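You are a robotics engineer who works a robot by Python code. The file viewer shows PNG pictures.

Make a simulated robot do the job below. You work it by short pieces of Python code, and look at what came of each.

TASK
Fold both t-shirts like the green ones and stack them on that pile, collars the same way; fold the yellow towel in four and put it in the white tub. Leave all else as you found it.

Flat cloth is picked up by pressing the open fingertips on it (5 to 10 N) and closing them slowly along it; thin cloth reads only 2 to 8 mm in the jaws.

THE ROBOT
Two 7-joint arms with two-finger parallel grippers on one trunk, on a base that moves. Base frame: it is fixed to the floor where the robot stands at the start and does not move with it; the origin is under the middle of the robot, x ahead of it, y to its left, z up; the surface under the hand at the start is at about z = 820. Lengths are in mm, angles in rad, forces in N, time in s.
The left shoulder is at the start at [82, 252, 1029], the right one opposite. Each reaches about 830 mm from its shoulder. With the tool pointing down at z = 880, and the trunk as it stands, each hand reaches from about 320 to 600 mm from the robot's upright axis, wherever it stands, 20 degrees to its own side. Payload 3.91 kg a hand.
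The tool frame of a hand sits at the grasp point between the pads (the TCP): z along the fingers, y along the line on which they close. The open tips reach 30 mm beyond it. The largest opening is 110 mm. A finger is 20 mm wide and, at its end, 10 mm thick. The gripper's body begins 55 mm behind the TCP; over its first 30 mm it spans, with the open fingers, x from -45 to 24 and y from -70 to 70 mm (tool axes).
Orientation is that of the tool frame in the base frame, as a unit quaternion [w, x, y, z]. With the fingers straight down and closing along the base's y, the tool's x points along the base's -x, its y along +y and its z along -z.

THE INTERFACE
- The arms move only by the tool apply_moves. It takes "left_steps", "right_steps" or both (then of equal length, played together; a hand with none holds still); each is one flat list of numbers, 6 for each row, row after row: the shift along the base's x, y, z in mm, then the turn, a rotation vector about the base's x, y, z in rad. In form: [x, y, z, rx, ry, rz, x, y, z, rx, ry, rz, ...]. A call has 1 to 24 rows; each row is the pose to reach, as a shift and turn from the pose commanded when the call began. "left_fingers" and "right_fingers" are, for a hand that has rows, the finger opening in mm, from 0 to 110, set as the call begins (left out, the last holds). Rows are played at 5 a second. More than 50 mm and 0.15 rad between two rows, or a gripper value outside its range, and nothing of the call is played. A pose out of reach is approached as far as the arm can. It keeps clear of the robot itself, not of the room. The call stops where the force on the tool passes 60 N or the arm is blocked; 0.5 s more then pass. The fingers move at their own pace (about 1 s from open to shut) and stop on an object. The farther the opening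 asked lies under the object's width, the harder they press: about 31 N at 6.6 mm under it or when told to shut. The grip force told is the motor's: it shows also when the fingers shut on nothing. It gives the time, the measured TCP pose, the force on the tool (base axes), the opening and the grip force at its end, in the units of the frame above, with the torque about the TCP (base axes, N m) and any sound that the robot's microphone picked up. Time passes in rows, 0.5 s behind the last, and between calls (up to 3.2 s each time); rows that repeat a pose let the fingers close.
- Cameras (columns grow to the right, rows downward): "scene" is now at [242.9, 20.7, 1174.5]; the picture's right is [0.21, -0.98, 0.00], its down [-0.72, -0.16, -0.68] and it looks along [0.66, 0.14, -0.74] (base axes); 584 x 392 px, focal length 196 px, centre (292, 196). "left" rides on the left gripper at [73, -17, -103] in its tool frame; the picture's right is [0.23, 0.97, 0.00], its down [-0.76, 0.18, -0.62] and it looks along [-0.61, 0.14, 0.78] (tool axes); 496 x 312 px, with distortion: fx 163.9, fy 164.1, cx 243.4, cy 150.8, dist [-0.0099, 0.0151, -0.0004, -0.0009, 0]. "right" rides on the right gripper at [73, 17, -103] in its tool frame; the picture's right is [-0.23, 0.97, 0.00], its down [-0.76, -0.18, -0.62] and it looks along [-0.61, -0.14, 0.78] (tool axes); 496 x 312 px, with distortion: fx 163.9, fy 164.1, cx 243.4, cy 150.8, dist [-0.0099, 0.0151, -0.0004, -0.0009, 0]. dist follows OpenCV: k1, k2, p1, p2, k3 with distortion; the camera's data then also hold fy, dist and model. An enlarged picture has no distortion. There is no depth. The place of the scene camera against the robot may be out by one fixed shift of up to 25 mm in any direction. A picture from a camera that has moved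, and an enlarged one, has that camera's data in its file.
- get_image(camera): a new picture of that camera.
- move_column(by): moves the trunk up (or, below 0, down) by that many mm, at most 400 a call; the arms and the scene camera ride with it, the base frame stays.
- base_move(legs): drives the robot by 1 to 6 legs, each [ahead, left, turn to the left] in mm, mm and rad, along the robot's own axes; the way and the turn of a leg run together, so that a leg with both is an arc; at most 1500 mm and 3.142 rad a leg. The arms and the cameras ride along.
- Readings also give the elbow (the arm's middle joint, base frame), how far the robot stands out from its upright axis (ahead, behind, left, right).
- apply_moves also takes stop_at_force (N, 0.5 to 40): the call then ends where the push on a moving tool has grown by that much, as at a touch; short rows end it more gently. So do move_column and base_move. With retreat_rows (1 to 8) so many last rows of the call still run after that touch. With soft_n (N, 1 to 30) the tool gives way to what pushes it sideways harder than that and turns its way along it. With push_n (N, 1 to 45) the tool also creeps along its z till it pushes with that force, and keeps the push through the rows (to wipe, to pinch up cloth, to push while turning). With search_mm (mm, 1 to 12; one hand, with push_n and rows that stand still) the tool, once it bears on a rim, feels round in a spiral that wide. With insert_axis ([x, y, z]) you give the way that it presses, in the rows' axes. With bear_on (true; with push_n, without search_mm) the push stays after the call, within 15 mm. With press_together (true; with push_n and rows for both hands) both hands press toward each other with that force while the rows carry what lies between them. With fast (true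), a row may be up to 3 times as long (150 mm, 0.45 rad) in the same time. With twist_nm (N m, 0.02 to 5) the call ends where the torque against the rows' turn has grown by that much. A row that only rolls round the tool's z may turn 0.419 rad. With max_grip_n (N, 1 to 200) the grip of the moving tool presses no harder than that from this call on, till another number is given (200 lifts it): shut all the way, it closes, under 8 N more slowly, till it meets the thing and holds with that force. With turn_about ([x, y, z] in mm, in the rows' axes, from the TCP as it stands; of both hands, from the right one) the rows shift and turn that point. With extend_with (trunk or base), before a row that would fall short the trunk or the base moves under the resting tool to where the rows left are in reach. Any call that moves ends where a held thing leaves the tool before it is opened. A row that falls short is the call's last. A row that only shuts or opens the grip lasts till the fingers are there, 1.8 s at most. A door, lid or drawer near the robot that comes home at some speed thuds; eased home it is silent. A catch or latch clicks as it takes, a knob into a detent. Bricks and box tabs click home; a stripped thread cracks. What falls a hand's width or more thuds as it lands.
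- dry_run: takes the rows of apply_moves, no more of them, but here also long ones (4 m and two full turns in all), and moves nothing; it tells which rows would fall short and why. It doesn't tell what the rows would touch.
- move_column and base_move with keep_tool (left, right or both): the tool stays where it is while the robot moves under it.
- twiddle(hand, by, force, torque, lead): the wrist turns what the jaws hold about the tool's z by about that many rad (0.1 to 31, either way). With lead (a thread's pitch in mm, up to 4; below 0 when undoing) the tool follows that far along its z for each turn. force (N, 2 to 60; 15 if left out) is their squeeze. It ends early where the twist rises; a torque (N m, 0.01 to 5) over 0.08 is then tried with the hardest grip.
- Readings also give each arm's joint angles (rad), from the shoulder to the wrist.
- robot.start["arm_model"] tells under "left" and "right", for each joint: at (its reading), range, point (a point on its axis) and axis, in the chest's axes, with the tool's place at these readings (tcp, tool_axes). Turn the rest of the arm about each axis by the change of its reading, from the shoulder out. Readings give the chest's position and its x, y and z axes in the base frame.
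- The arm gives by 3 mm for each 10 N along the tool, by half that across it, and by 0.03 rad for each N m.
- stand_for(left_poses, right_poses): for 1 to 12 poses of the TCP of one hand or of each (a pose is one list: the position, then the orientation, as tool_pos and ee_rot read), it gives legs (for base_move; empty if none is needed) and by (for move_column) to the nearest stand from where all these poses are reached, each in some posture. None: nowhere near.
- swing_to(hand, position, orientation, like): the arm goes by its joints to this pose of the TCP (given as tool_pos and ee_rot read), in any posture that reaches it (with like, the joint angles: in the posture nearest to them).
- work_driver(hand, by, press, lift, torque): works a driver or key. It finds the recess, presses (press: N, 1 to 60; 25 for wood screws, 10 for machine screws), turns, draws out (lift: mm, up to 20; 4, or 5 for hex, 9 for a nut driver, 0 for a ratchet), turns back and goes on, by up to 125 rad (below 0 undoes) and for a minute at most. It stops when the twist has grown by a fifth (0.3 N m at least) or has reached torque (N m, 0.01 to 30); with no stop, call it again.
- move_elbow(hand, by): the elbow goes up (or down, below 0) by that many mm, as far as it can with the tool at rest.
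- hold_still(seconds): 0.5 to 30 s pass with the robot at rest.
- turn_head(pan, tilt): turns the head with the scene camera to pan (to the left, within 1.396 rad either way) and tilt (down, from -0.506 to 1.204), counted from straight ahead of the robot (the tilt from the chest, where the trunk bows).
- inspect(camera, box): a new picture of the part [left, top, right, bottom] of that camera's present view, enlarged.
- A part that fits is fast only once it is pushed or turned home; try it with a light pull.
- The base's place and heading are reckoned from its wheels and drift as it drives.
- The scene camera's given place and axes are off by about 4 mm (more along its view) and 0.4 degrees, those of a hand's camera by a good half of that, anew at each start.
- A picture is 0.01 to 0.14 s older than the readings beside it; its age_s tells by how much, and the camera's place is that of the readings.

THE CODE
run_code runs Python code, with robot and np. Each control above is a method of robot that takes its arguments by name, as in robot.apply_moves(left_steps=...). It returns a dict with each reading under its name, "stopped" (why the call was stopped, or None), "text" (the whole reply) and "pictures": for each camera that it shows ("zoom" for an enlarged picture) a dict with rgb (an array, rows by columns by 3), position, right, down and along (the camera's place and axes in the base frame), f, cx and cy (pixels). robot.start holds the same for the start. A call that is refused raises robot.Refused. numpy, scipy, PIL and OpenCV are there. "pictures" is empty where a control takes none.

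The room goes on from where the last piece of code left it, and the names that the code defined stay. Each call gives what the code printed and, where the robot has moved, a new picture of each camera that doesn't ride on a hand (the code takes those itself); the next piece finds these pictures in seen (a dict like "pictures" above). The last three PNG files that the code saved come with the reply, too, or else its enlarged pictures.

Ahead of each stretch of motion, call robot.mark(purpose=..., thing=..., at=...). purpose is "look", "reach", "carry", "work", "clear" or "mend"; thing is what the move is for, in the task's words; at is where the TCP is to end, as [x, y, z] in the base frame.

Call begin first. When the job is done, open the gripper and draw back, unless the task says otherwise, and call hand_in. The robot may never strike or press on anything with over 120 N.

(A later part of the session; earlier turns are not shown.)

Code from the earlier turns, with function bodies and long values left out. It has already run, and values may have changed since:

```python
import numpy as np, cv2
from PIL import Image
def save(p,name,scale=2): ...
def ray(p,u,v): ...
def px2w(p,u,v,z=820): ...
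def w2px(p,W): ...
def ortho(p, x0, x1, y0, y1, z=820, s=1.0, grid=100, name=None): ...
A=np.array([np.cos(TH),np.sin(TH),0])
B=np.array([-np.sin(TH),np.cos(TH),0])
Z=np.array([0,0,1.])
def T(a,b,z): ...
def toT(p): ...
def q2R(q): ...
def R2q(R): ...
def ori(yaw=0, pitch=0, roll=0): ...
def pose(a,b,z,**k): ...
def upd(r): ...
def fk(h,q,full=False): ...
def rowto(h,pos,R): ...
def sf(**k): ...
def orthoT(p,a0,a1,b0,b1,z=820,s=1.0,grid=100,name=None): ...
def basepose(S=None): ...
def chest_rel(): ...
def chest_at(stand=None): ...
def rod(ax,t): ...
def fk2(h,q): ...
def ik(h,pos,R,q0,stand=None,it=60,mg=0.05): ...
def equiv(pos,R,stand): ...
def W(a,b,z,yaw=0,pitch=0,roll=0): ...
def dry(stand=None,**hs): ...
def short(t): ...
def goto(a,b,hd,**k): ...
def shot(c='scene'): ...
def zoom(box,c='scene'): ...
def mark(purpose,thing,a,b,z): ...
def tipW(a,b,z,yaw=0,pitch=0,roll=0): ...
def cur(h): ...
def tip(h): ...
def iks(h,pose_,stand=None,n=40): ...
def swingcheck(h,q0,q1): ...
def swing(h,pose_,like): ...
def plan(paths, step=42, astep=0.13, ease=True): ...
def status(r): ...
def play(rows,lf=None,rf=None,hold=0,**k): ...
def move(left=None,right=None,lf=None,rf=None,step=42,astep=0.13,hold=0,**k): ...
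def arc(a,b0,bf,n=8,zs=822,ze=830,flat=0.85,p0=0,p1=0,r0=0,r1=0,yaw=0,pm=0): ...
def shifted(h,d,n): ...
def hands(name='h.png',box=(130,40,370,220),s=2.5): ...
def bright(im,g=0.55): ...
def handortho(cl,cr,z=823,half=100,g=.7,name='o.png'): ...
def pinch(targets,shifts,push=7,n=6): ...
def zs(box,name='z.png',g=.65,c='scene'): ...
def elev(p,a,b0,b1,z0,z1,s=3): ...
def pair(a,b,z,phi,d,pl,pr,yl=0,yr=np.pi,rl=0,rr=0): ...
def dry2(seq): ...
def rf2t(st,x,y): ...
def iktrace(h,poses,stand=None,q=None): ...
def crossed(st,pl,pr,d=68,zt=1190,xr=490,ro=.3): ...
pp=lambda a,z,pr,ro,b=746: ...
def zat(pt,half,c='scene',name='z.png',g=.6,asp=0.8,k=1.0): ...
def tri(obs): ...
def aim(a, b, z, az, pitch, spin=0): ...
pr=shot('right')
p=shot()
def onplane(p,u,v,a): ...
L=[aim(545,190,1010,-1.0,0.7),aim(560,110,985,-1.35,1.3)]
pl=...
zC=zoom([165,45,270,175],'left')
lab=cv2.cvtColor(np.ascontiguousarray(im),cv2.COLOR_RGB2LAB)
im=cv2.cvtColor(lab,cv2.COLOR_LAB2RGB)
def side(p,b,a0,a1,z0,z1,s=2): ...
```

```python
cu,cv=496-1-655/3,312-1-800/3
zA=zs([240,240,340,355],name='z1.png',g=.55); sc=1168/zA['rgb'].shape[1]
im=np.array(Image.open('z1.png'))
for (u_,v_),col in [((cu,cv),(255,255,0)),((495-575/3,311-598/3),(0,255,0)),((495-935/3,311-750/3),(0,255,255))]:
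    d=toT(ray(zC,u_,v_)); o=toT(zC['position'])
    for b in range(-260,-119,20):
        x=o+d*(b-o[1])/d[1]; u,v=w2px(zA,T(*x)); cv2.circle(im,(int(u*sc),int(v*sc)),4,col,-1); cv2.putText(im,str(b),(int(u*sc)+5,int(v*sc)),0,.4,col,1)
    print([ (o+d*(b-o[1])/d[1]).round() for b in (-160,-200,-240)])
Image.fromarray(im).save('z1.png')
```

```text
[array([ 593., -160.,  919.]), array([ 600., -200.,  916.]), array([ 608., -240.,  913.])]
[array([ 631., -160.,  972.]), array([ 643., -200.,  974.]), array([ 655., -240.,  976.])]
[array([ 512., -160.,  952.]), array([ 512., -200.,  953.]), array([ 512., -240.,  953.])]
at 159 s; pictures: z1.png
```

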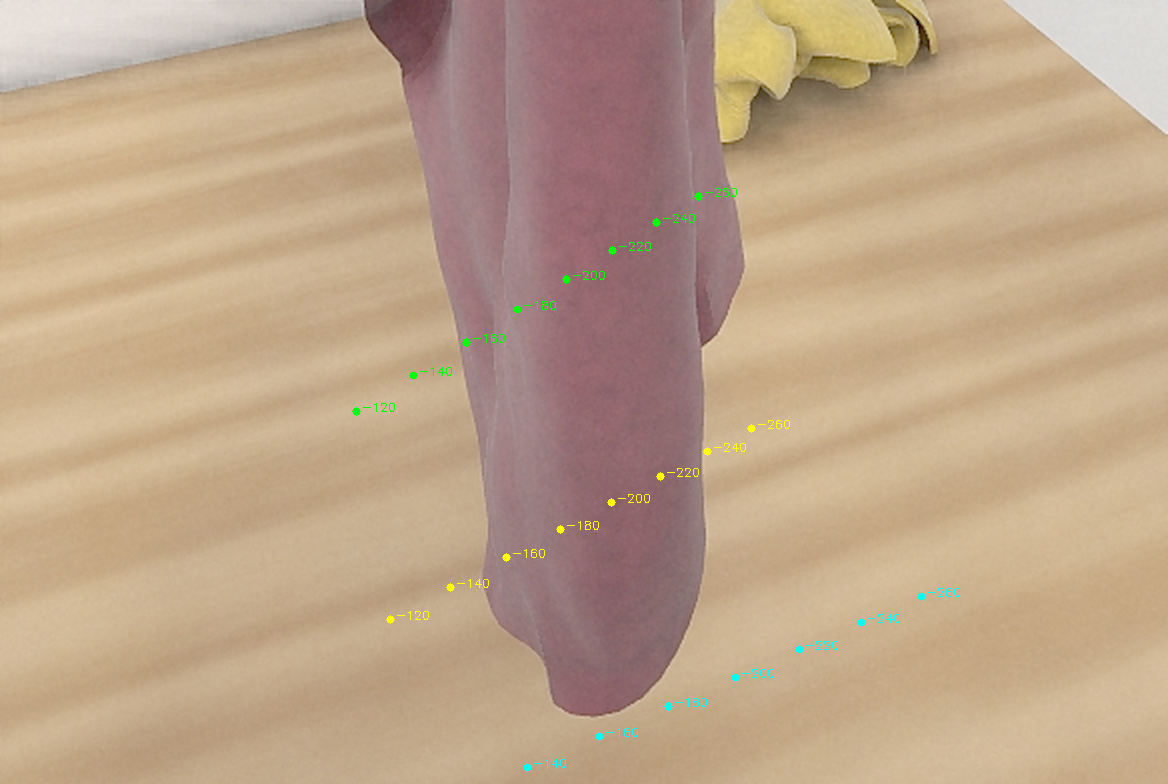

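```python
mark('work','red t-shirt',600,-330,1310)
Rr=[aim(620,-172,1440,.5,1.35),aim(620,-195,1385,.5,1.3),aim(620,-270,1335,.45,1.25),aim(620,-330,1305,.4,1.2)]
L=[aim(565,70,975,-1.4,1.1),aim(575,20,965,-1.5,.85),aim(585,-30,950,-1.57,.6),aim(590,-70,930,-1.57,.4)]
t_=short(dry(left=L+[aim(595,-170,822,-1.57,.35)],right=Rr+Rr[-1:])); print(t_)
if t_=='ok':
    r=move(left=L,right=Rr,lf=42,step=26)
    upd(robot.turn_head(pan=0.0,tilt=0.7))
    p=shot(); save(p,'s.png'); handortho((600,-180),None,z=824,half=150)
```

```text
ok
t=162.0  l: tip [589.4 -69.9 930. ] F [-0.3  0.1  0.1] gap 41.8 | r: tip [ 620.2 -329.5 1304.9] F [ 0.3  0.2 -0.9] gap 7.6 |  left joints allow a turn about the tool's z of: [2.967, -3.316] right joints allow a turn about the tool's z of: [2.793, -3.142]
at 164 s; pictures: scene, s.png, o.png
```

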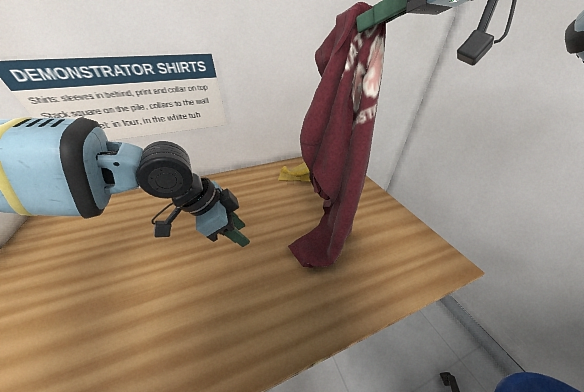

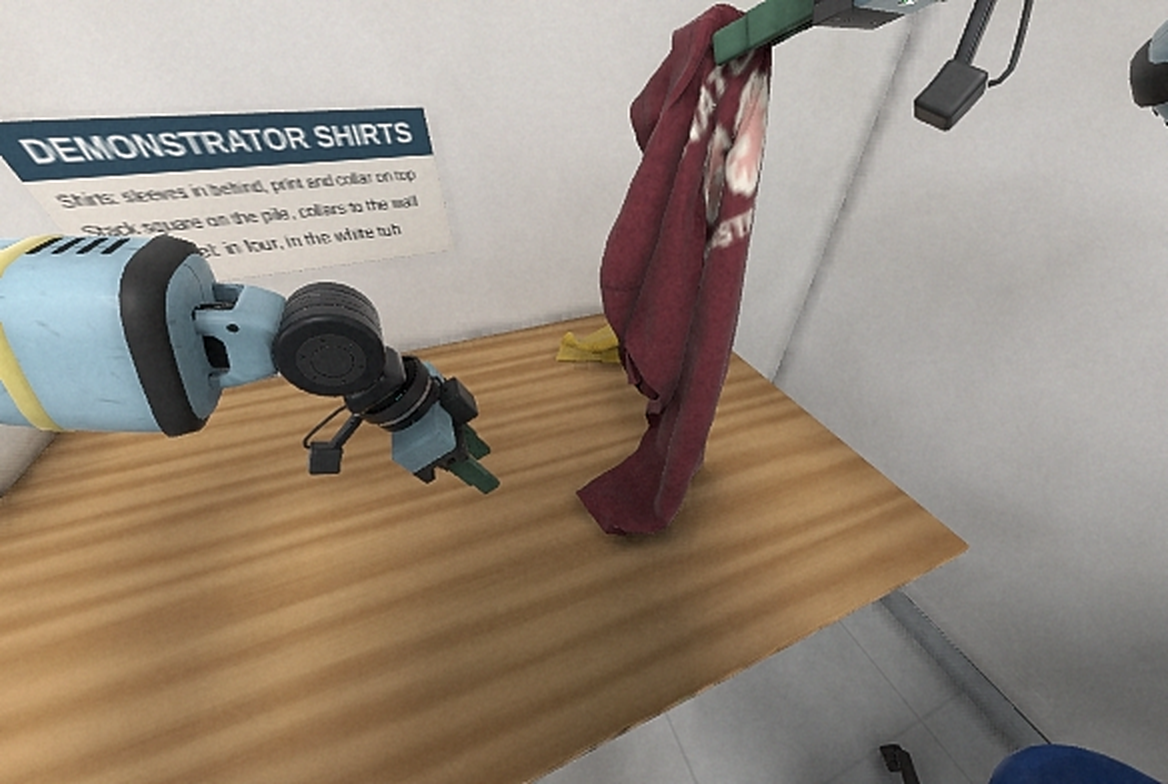

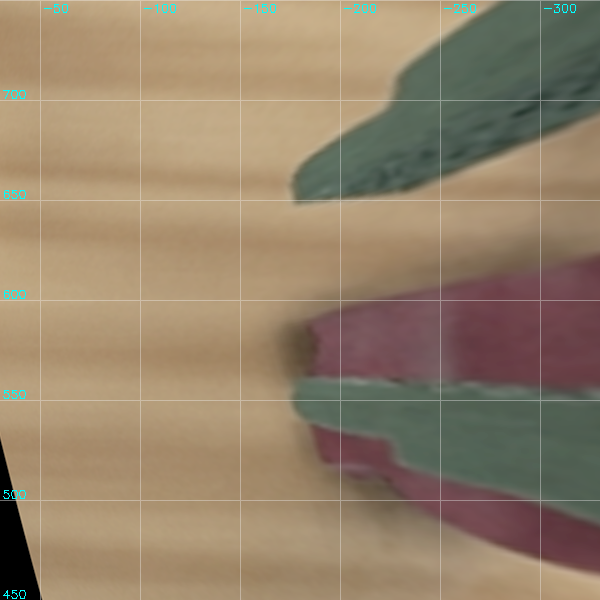

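```python
zA=zat((570,-200,830),36,name='z1.png',k=2,asp=.67); zC=zat((570,-200,830),50,'left',name='z2.png',k=2,asp=.63)
```

```text
at 165 s; pictures: z1.png, z2.png
```

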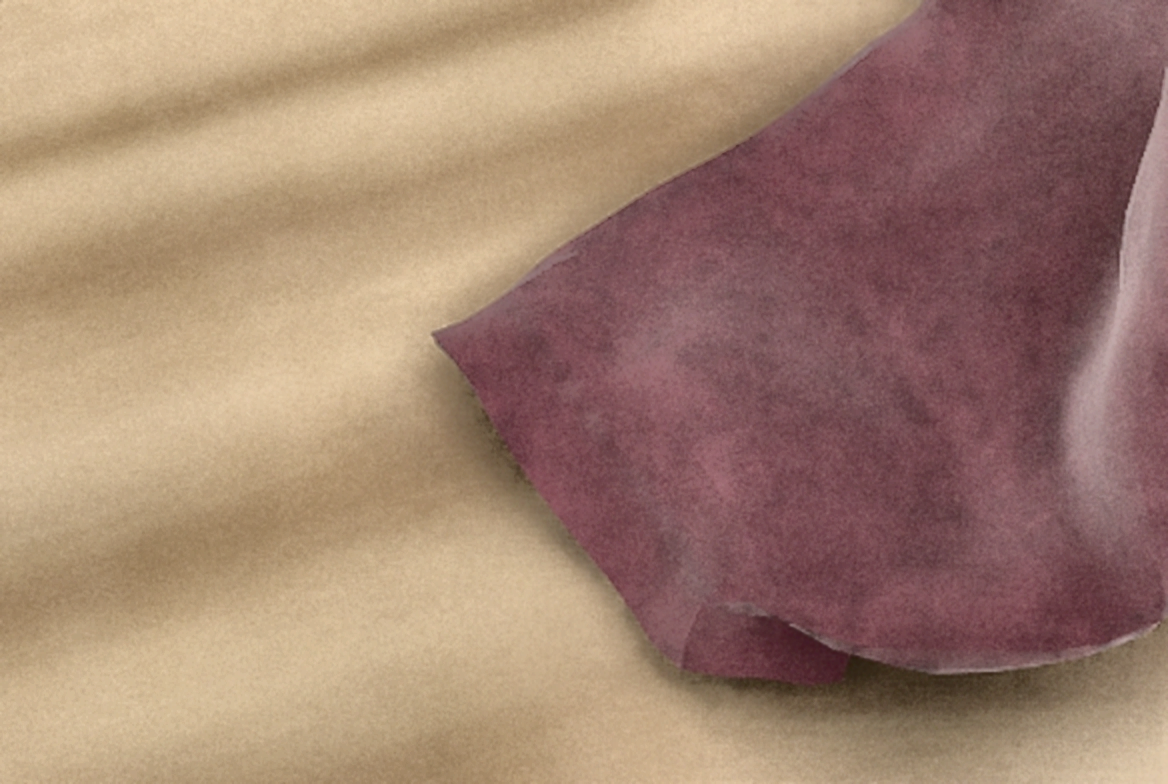

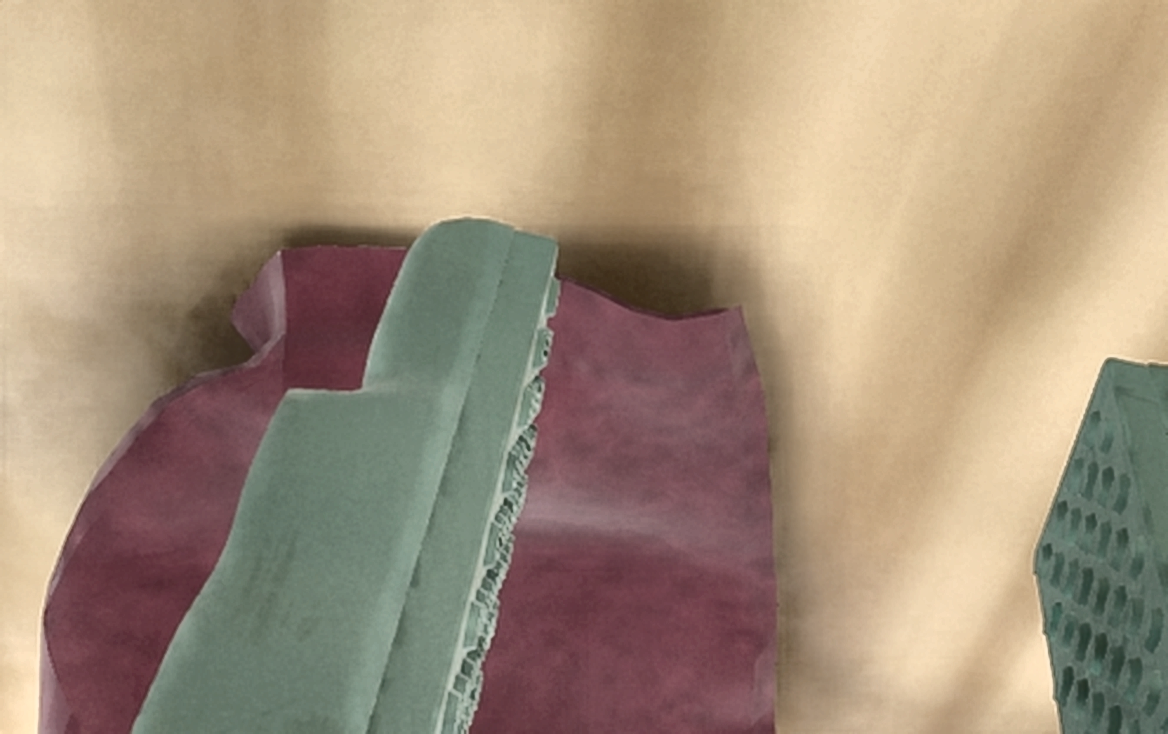

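```python
c1,_=tri([(zA,432,333),(zC,742,307)]); print(c1,_, tri([(zA,680,665),(zC,280,250)]))
mark('reach','red t-shirt',c1[0]-12,c1[1]-8,850)
ga,gb=c1[0]-11,c1[1]-19
r=move(left=[aim(ga,gb+22,875,-1.57,.33),aim(ga,gb+4,842,-1.57,.3)])
handortho((ga,gb),None,z=c1[2],half=70)
```

```text
[ 591.5 -177.5  830.6] [1.3, 1.3] (array([ 520.4, -192.9,  825.4]), [1.5, 1.5])
t=166.1  l: tip [ 580.6 -192.   842.5] F [-0.3 -0.   0.4] gap 41.8 | r: tip [ 620.2 -329.4 1305.2] F [-0.1  0.2 -0.6] gap 7.6 |  left joints allow a turn about the tool's z of: [2.967, -3.316]
at 166 s; pictures: scene, o.png
```

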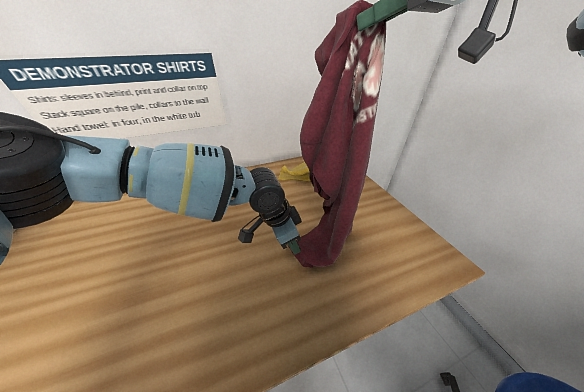

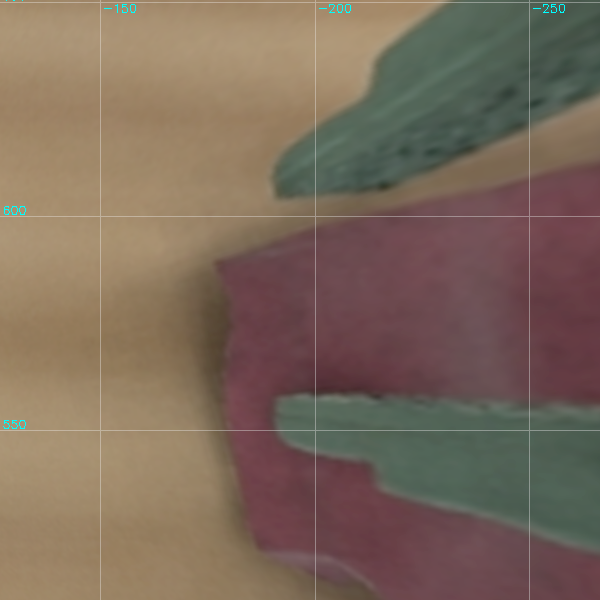

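```python
r=pinch({'left':aim(580,-198,827,-1.57,.3)},{'left':(-15,0,0)},push=7)
zs([130,40,370,220],c='left')
```

```text
t=168.2  l: tip [ 580.3 -200.4  821.9] F [-0.4  1.3  6.9] gap 41.8 | r: tip [ 619.8 -329.1 1305. ] F [ 0.3  0.3 -0.6] gap 7.6 |  left joints allow a turn about the tool's z of: [2.967, -3.316]
t=169.9  l: tip [ 566.2 -201.1  822.1] F [1.3 0.2 8.1] gap 3.6 | r: tip [ 619.8 -329.2 1305.1] F [ 0.2  0.4 -0.7] gap 7.6 |  left joints allow a turn about the tool's z of: [2.967, -3.316]
at 170 s; pictures: scene, z.png
```

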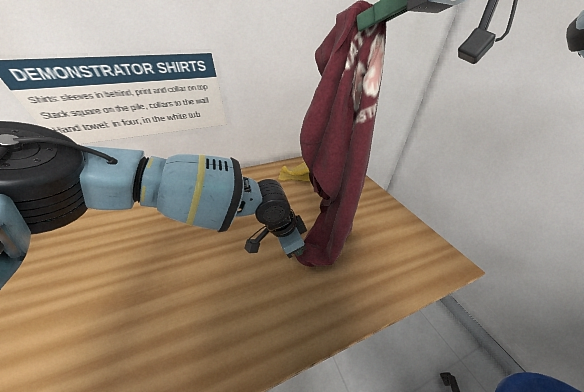

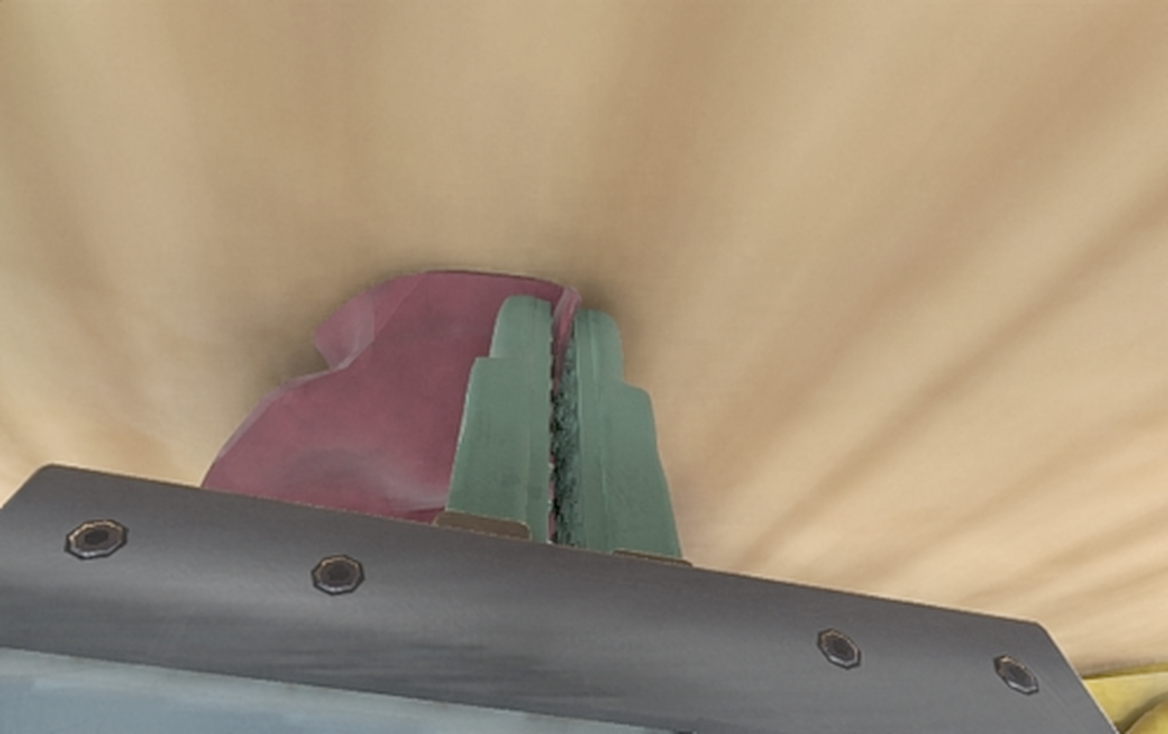

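```python
mark('work','red t-shirt',530,150,1130)
L=[aim(560,-150,890,-1.45,.35),aim(545,20,1010,-1.0,.5),aim(540,150,1110,-0.6,.6)]
Rr=[aim(620,-310,1345,.42,1.25),aim(620,-270,1400,.46,1.3),aim(620,-240,1440,.5,1.35)]
t_=short(dry(left=L,right=Rr)); print(t_)
if t_=='ok':
    r=move(left=L,right=Rr,step=38)
    p=shot(); save(p,'s.png'); zA=zs([130,60,400,340],g=.55)
```

```text
ok
t=173.0  l: tip [ 538.5  150.4 1106.4] F [-0.2 -0.1  0.1] gap 3.6 | r: tip [ 620.7 -240.5 1440.1] F [ 0.4  0.7 -0.8] gap 7.6 |  left joints allow a turn about the tool's z of: [3.84, -2.094] right joints allow a turn about the tool's z of: [2.793, -3.142]
at 174 s; pictures: scene, s.png, z.png
```

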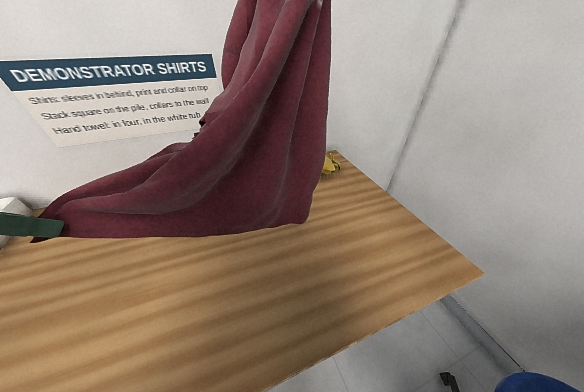

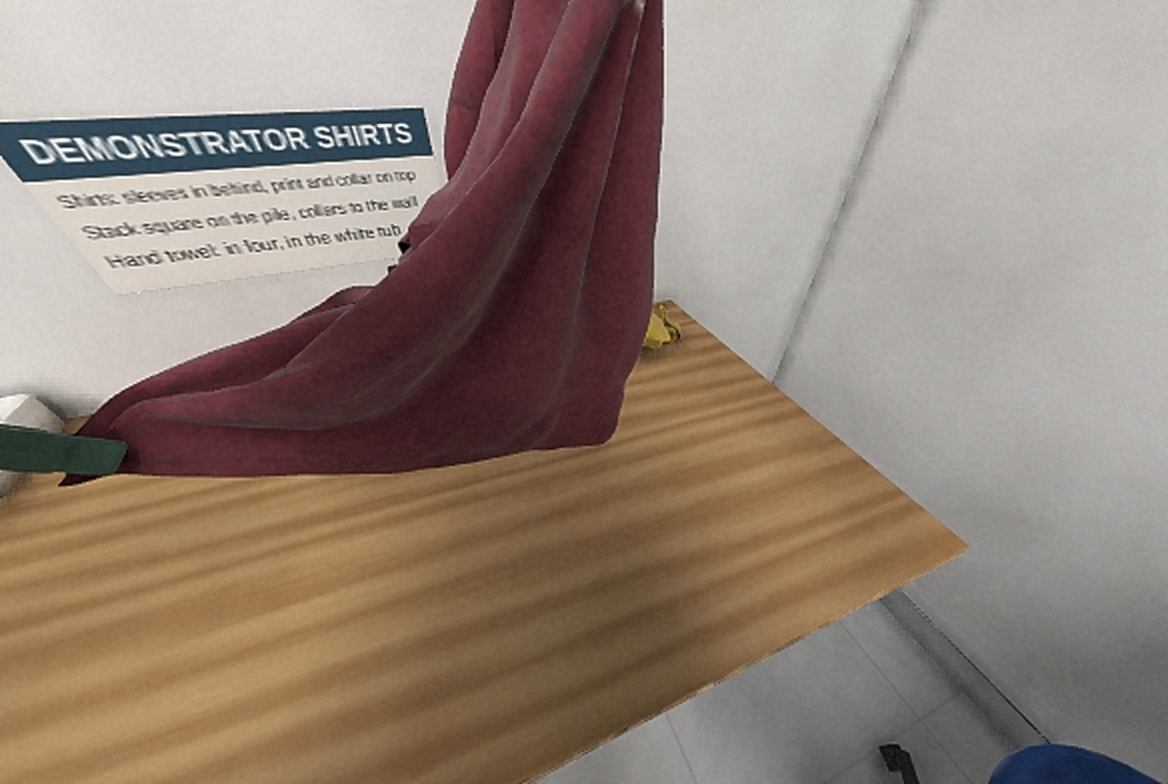

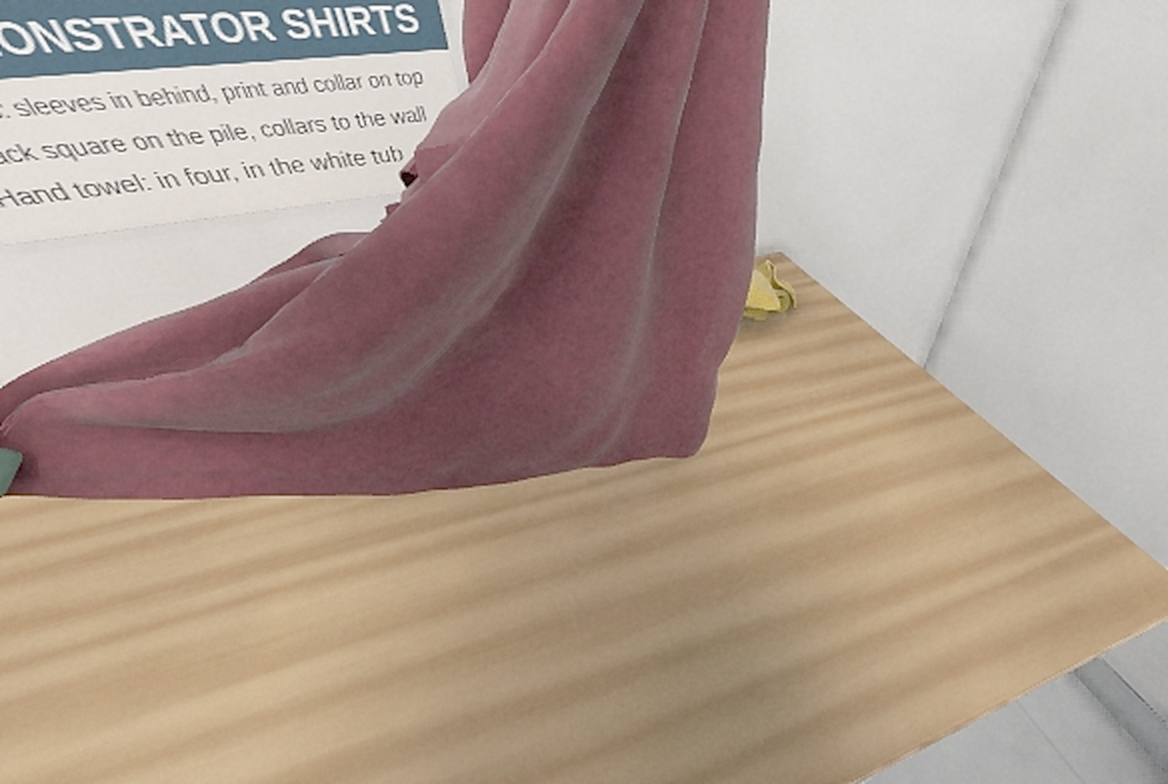

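```python
pl=shot('left'); Image.fromarray(bright(cv2.resize(pl['rgb'][::-1,::-1],None,fx=2.3,fy=2.3,interpolation=cv2.INTER_CUBIC),.55)).save('h.png')
zA=zs([255,165,345,240],name='z1.png',g=.5)
```

```text
at 175 s; pictures: h.png, z1.png
```

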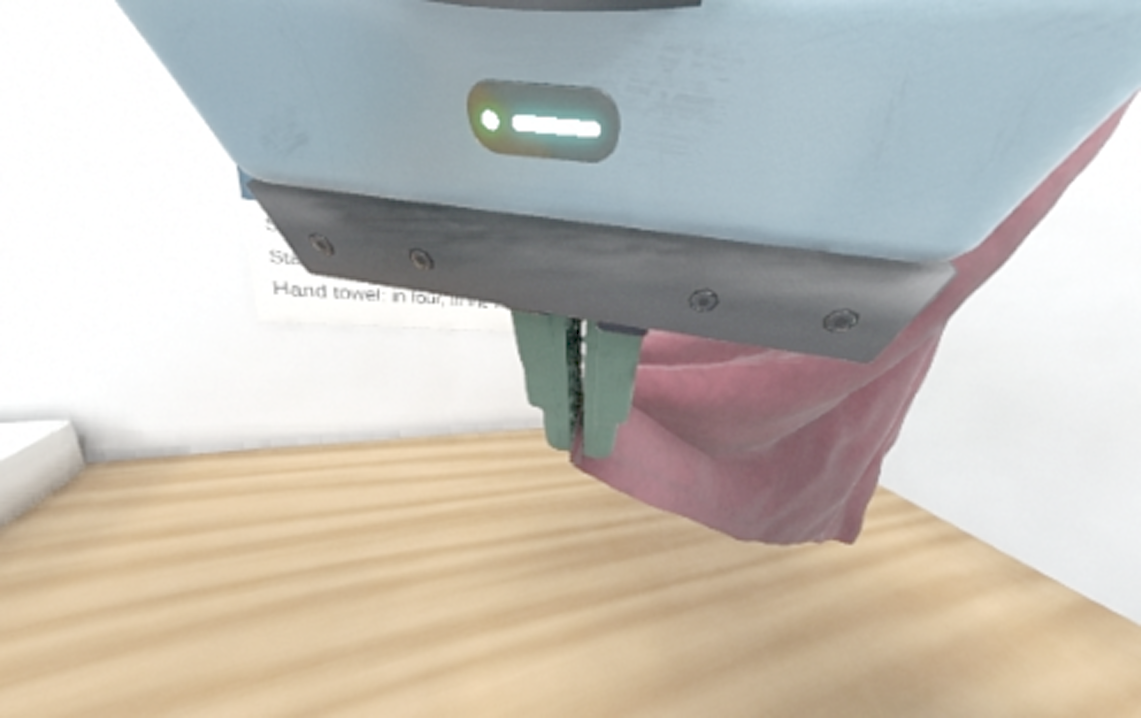

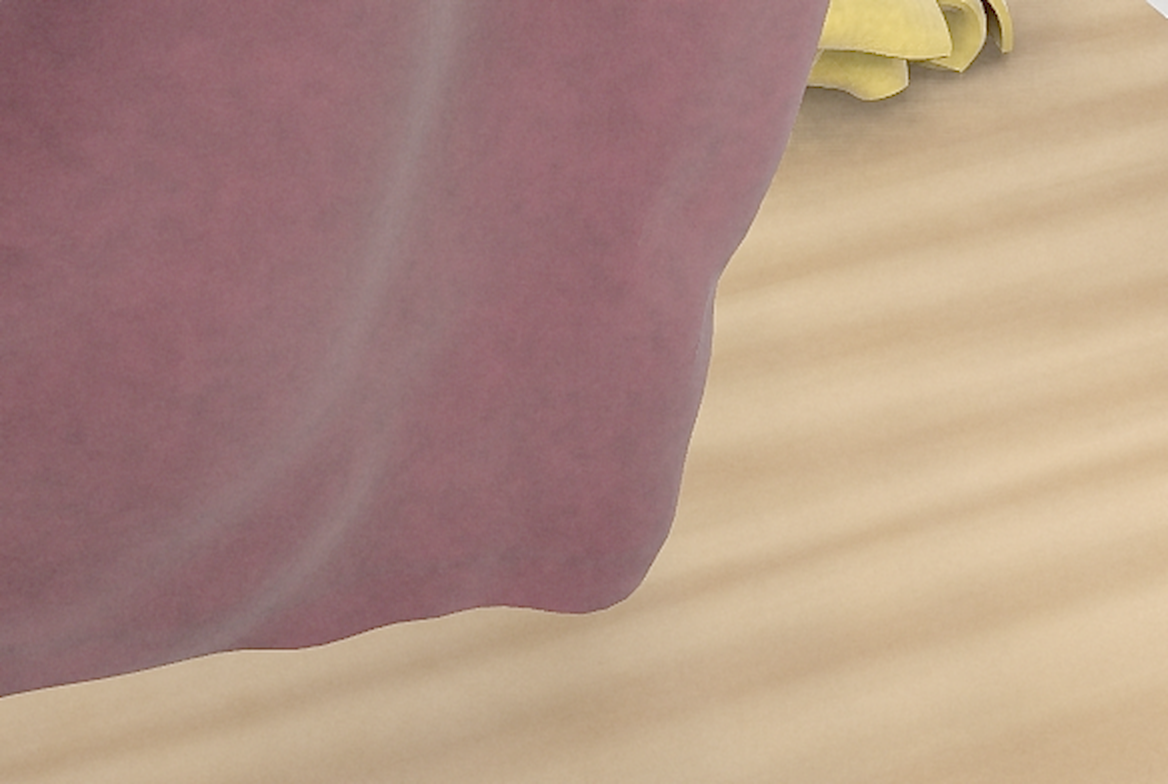

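```python
zA['sc']=1168/zA['rgb'].shape[1]
x,_=tri([(zA,625,598),(pl,495-853/2.3,311-543/2.3)]); print(x,_,np.linalg.norm(x-tip('left')),np.linalg.norm(x-tip('right')))
```

```text
[ 585.9 -222.2  915.9] [1.1, 1.1] 421.1436789759583 525.6310685650277
at 175 s; pictures: none, as the robot has not moved
```

```python
mark('work','red t-shirt',600,-260,1420)
L=[aim(520,175,1050,-0.6,.55)]; Rr=[aim(600,-265,1390,-0.7,1.2)]
t_=short(dry(left=L,right=Rr)); print(t_)
if t_=='ok':
    r=move(left=L,right=Rr,step=30)
    p=shot(); save(p,'s.png'); zA=zs([230,150,390,280],g=.5)
```

```text
left hand row 1 row 1: joint 4 at its end (1 is at the shoulder); short by 51.0 mm and 0.035 rad
at 175 s; pictures: scene
```

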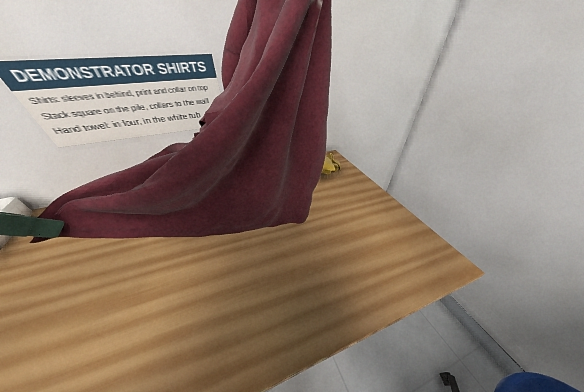

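```python
L=[aim(585,178,1040,-0.4,.3)]; Rr=[aim(620,-265,1390,-0.7,1.2)]
t_=short(dry(left=L,right=Rr)); print(t_)
if t_=='ok':
    r=move(left=L,right=Rr,step=30)
    p=shot(); save(p,'s.png'); zA=zs([230,150,390,280],g=.5)
```

```text
ok
t=177.9  l: tip [ 585.5  177.2 1040.2] F [-0.1 -0.5  0.6] gap 3.6 | r: tip [ 619.4 -265.6 1389.9] F [-0.1  0.2 -0.9] gap 7.2 |  left joints allow a turn about the tool's z of: [3.84, -2.094] right joints allow a turn about the tool's z of: [2.094, -1.396]
at 179 s; pictures: scene, s.png, z.png
```

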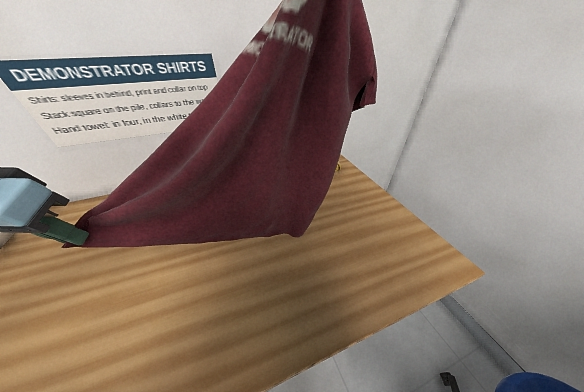

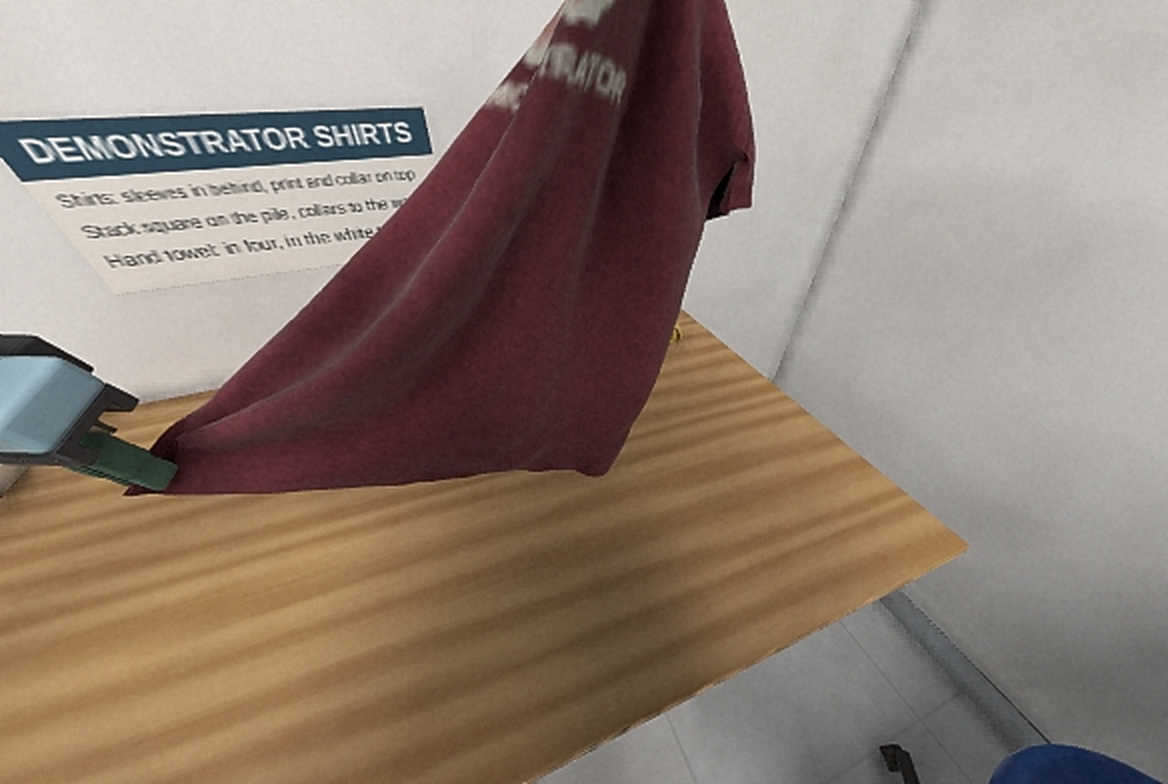

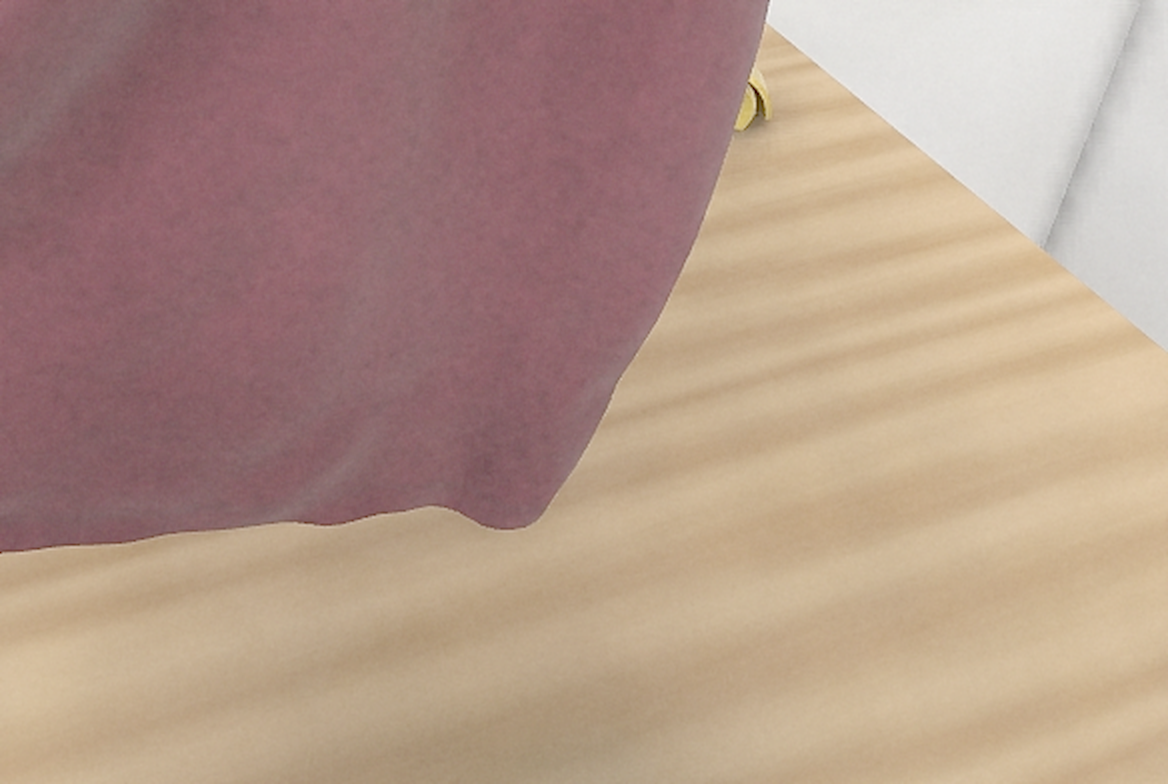

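```python
mark('work','red t-shirt',790,-160,950)
Rr=[aim(595,-265,1350,-0.6,1.2),aim(640,-255,1280,-0.5,1.15),aim(720,-220,1140,-0.3,1.1),aim(790,-180,1000,-0.1,1.05),aim(815,-160,935,0,1.0)]
L=[aim(570,178,1010,-0.35,.25),aim(565,182,960,-0.3,.2),aim(560,188,915,-0.25,.15),aim(555,190,885,-0.2,.1),aim(555,190,875,-0.2,.1)]
t_=short(dry(left=L,right=Rr)); print(t_)
if t_=='ok':
    r=move(left=L,right=Rr,step=34)
    p=shot(); save(p,'s.png'); orthoT(p,300,1080,-500,400,z=825,s=1.1,name='o.png')
```

```text
ok
t=182.7  l: tip [555. 191. 875.] F [-0.1  0.2  0.6] gap 3.6 | r: tip [ 815.6 -159.   935.3] F [ 0.  -0.3  0.6] gap 7.0 |  left joints allow a turn about the tool's z of: [4.014, -1.745] right joints allow a turn about the tool's z of: [2.618, -2.269]
at 183 s; pictures: scene, s.png, o.png
```

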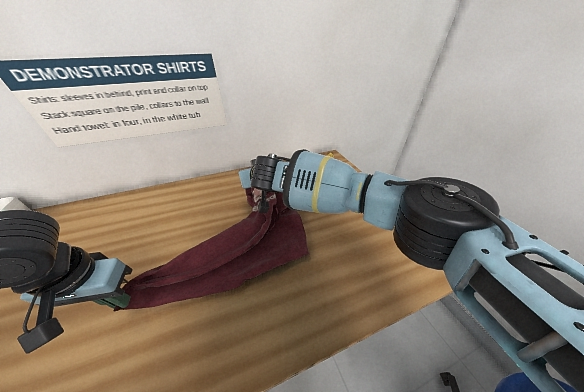

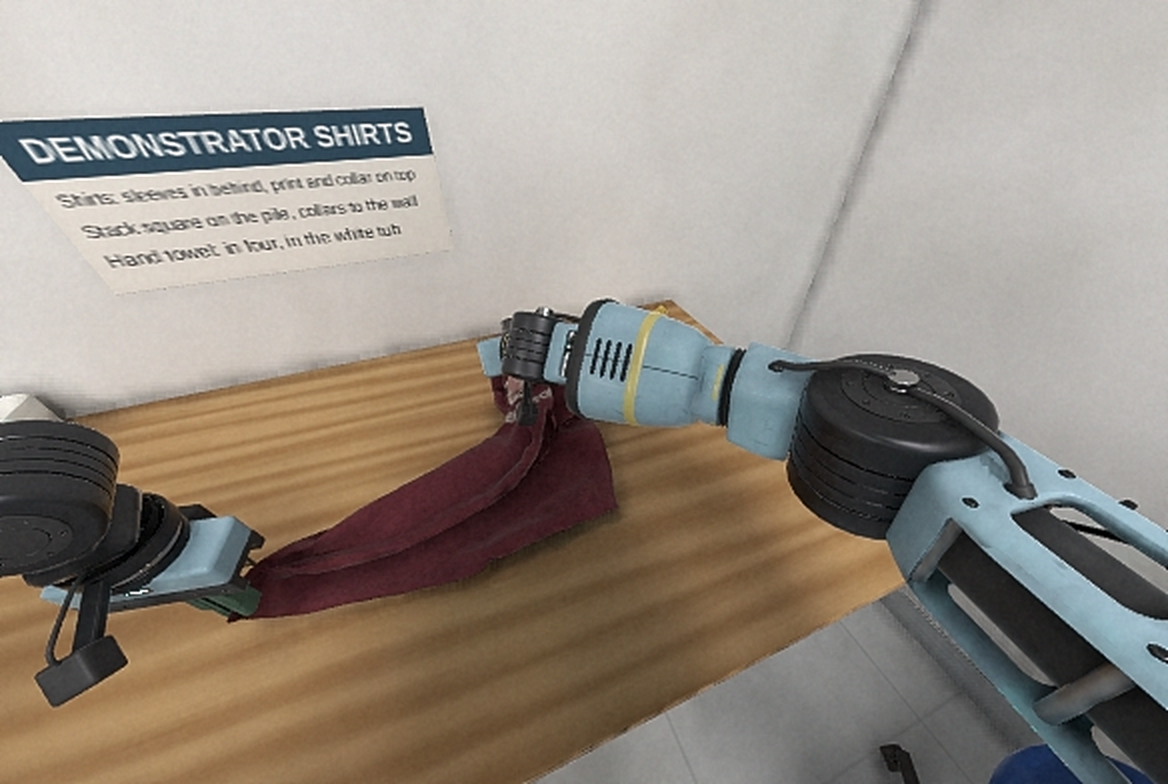

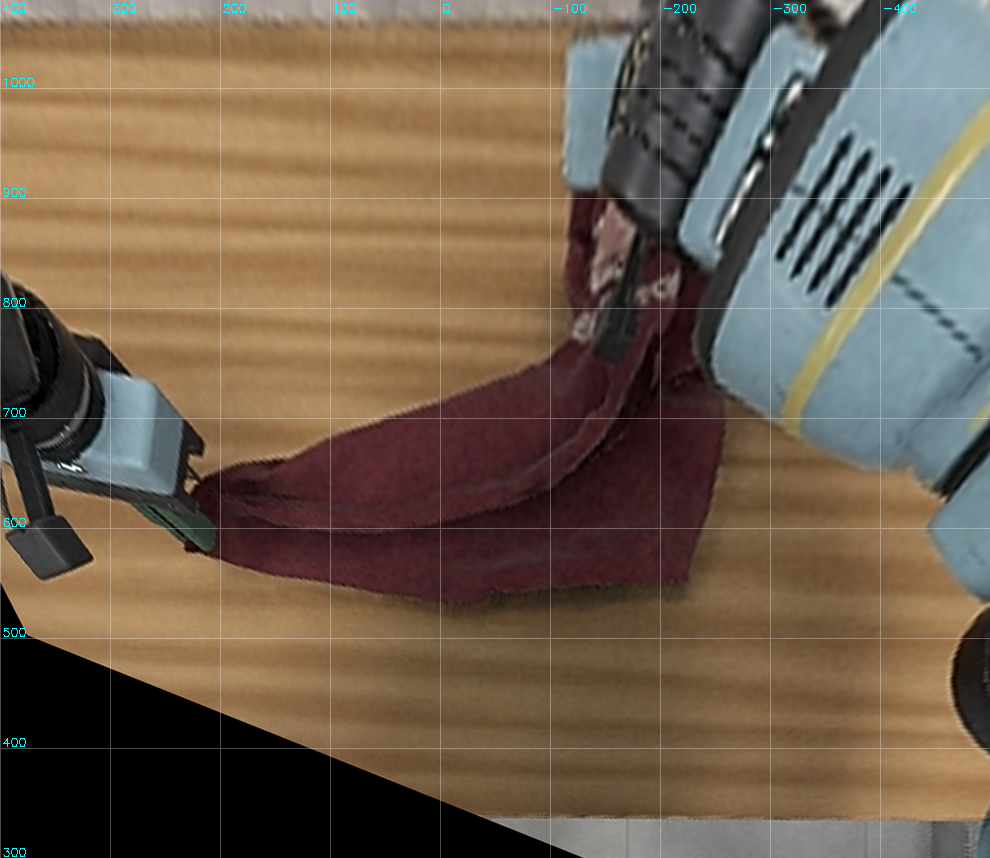

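```python
zA=zat((560,-210,825),30,name='z1.png',k=2,asp=.67)
mark('reach','red t-shirt',560,-215,900)
rows=plan({'right':[aim(800,-162,960,0,.98),aim(700,-190,975,-0.05,.7),aim(575,-215,915,-0.15,.35),aim(560,-216,868,-0.2,.3)]})
rows['right']=[cur('right')]*2+rows['right']
r=play(rows,rf=46)
handortho(None,(570,-215),z=826,half=80); zB=zs([130,20,370,200],c='right',name='z2.png',g=.5)
```

```text
t=186.4  l: tip [555.  191.1 875.2] F [-0.1  0.2  0.3] gap 3.6 | r: tip [ 559.5 -216.8  868. ] F [ 0.5 -0.3  0.6] gap 46.0 |  right joints allow a turn about the tool's z of: [2.269, -4.363]
at 186 s; pictures: scene, z1.png, o.png, z2.png
```

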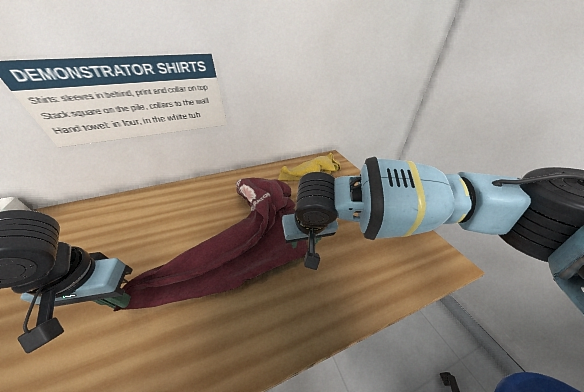

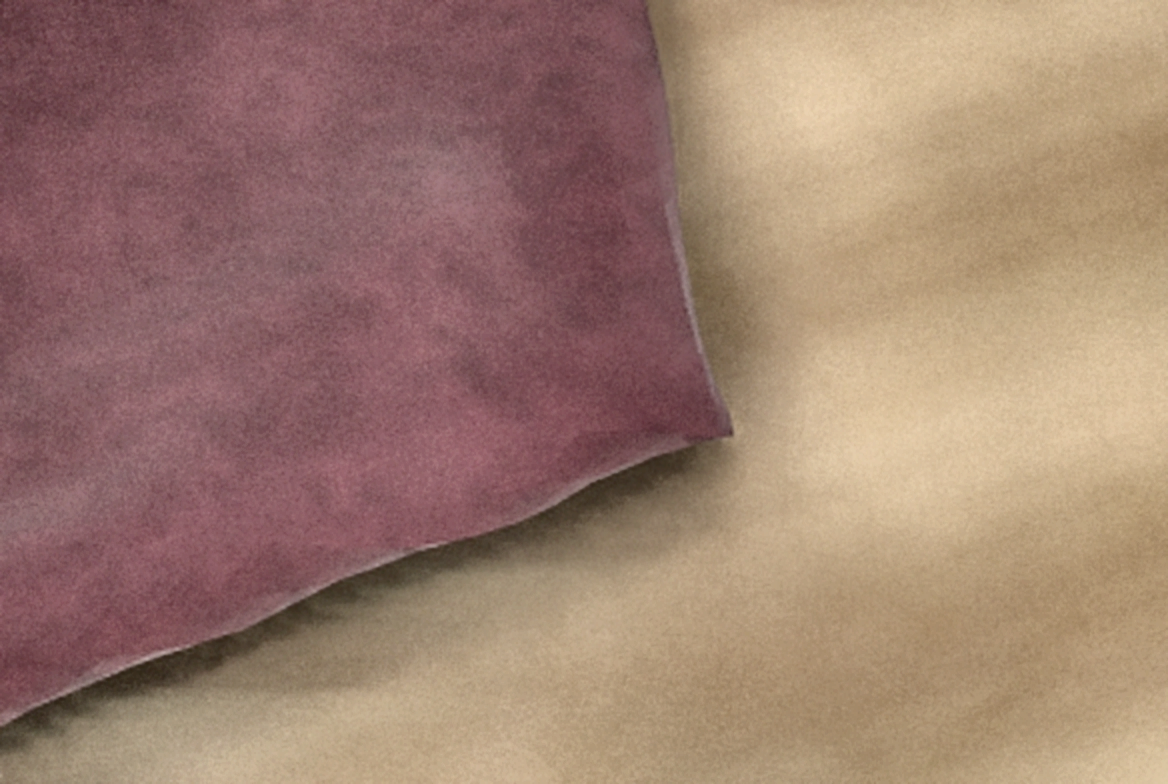

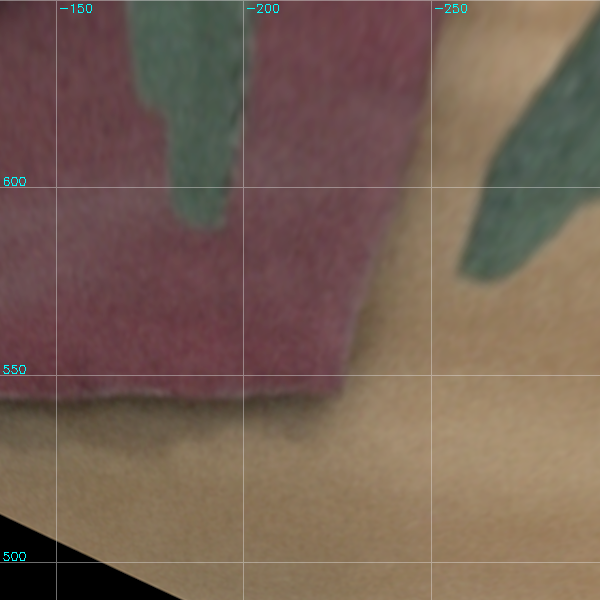

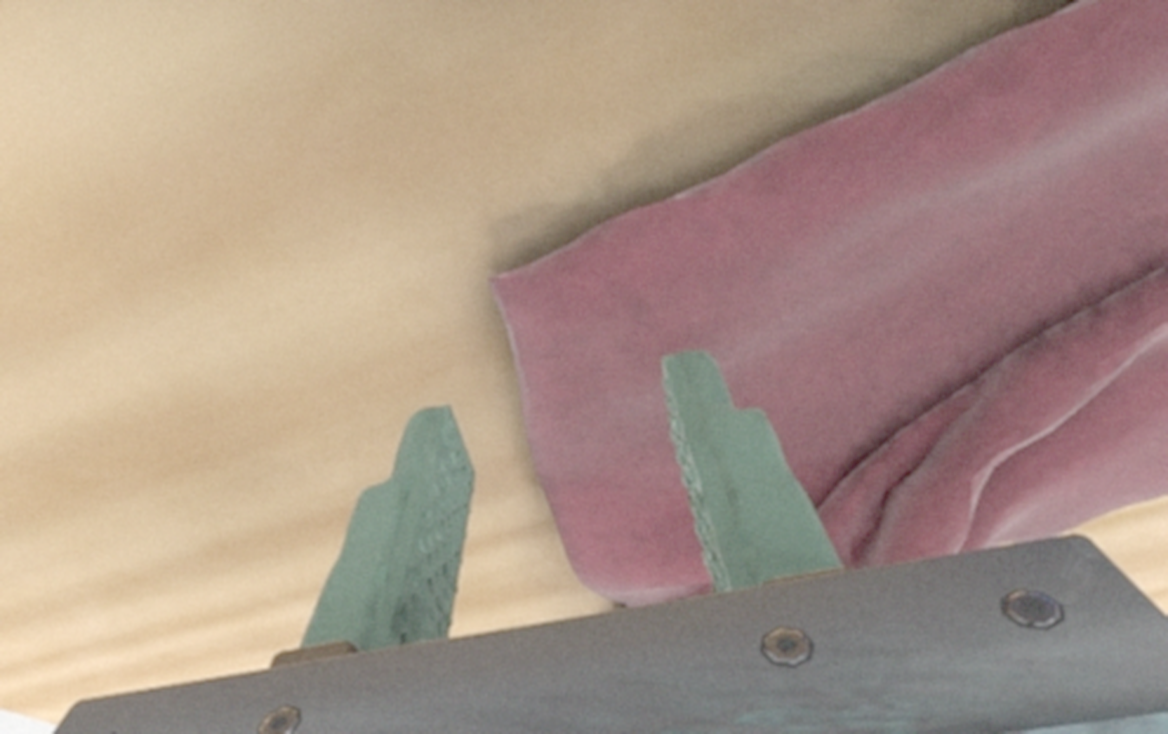

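```python
r=move(right=[aim(561,-215,836,-0.2,.3)])
r=pinch({'right':aim(562,-214,827,-0.2,.3)},{'right':(3,16,0)},push=7)
zs([130,40,370,220],c='right')
```

```text
t=187.0  l: tip [555.  191.1 875.2] F [-0.1  0.2  0.2] gap 3.6 | r: tip [ 561.1 -214.5  835.5] F [ 0.3 -0.4  0.4] gap 46.0 |  right joints allow a turn about the tool's z of: [2.618, -4.363]
t=188.5  l: tip [554.6 191.2 875.2] F [0.  0.2 0.1] gap 3.6 | r: tip [ 563.2 -214.2  826.1] F [-0.9 -0.5  7.2] gap 46.0 |  right joints allow a turn about the tool's z of: [2.618, -4.363]
t=190.1  l: tip [554.6 191.  875.3] F [0.  0.2 0. ] gap 3.6 | r: tip [ 566.6 -199.6  825.4] F [ 0.1 -2.4  7.6] gap 5.0 |  right joints allow a turn about the tool's z of: [2.618, -4.363]
at 190 s; pictures: scene, z.png
```

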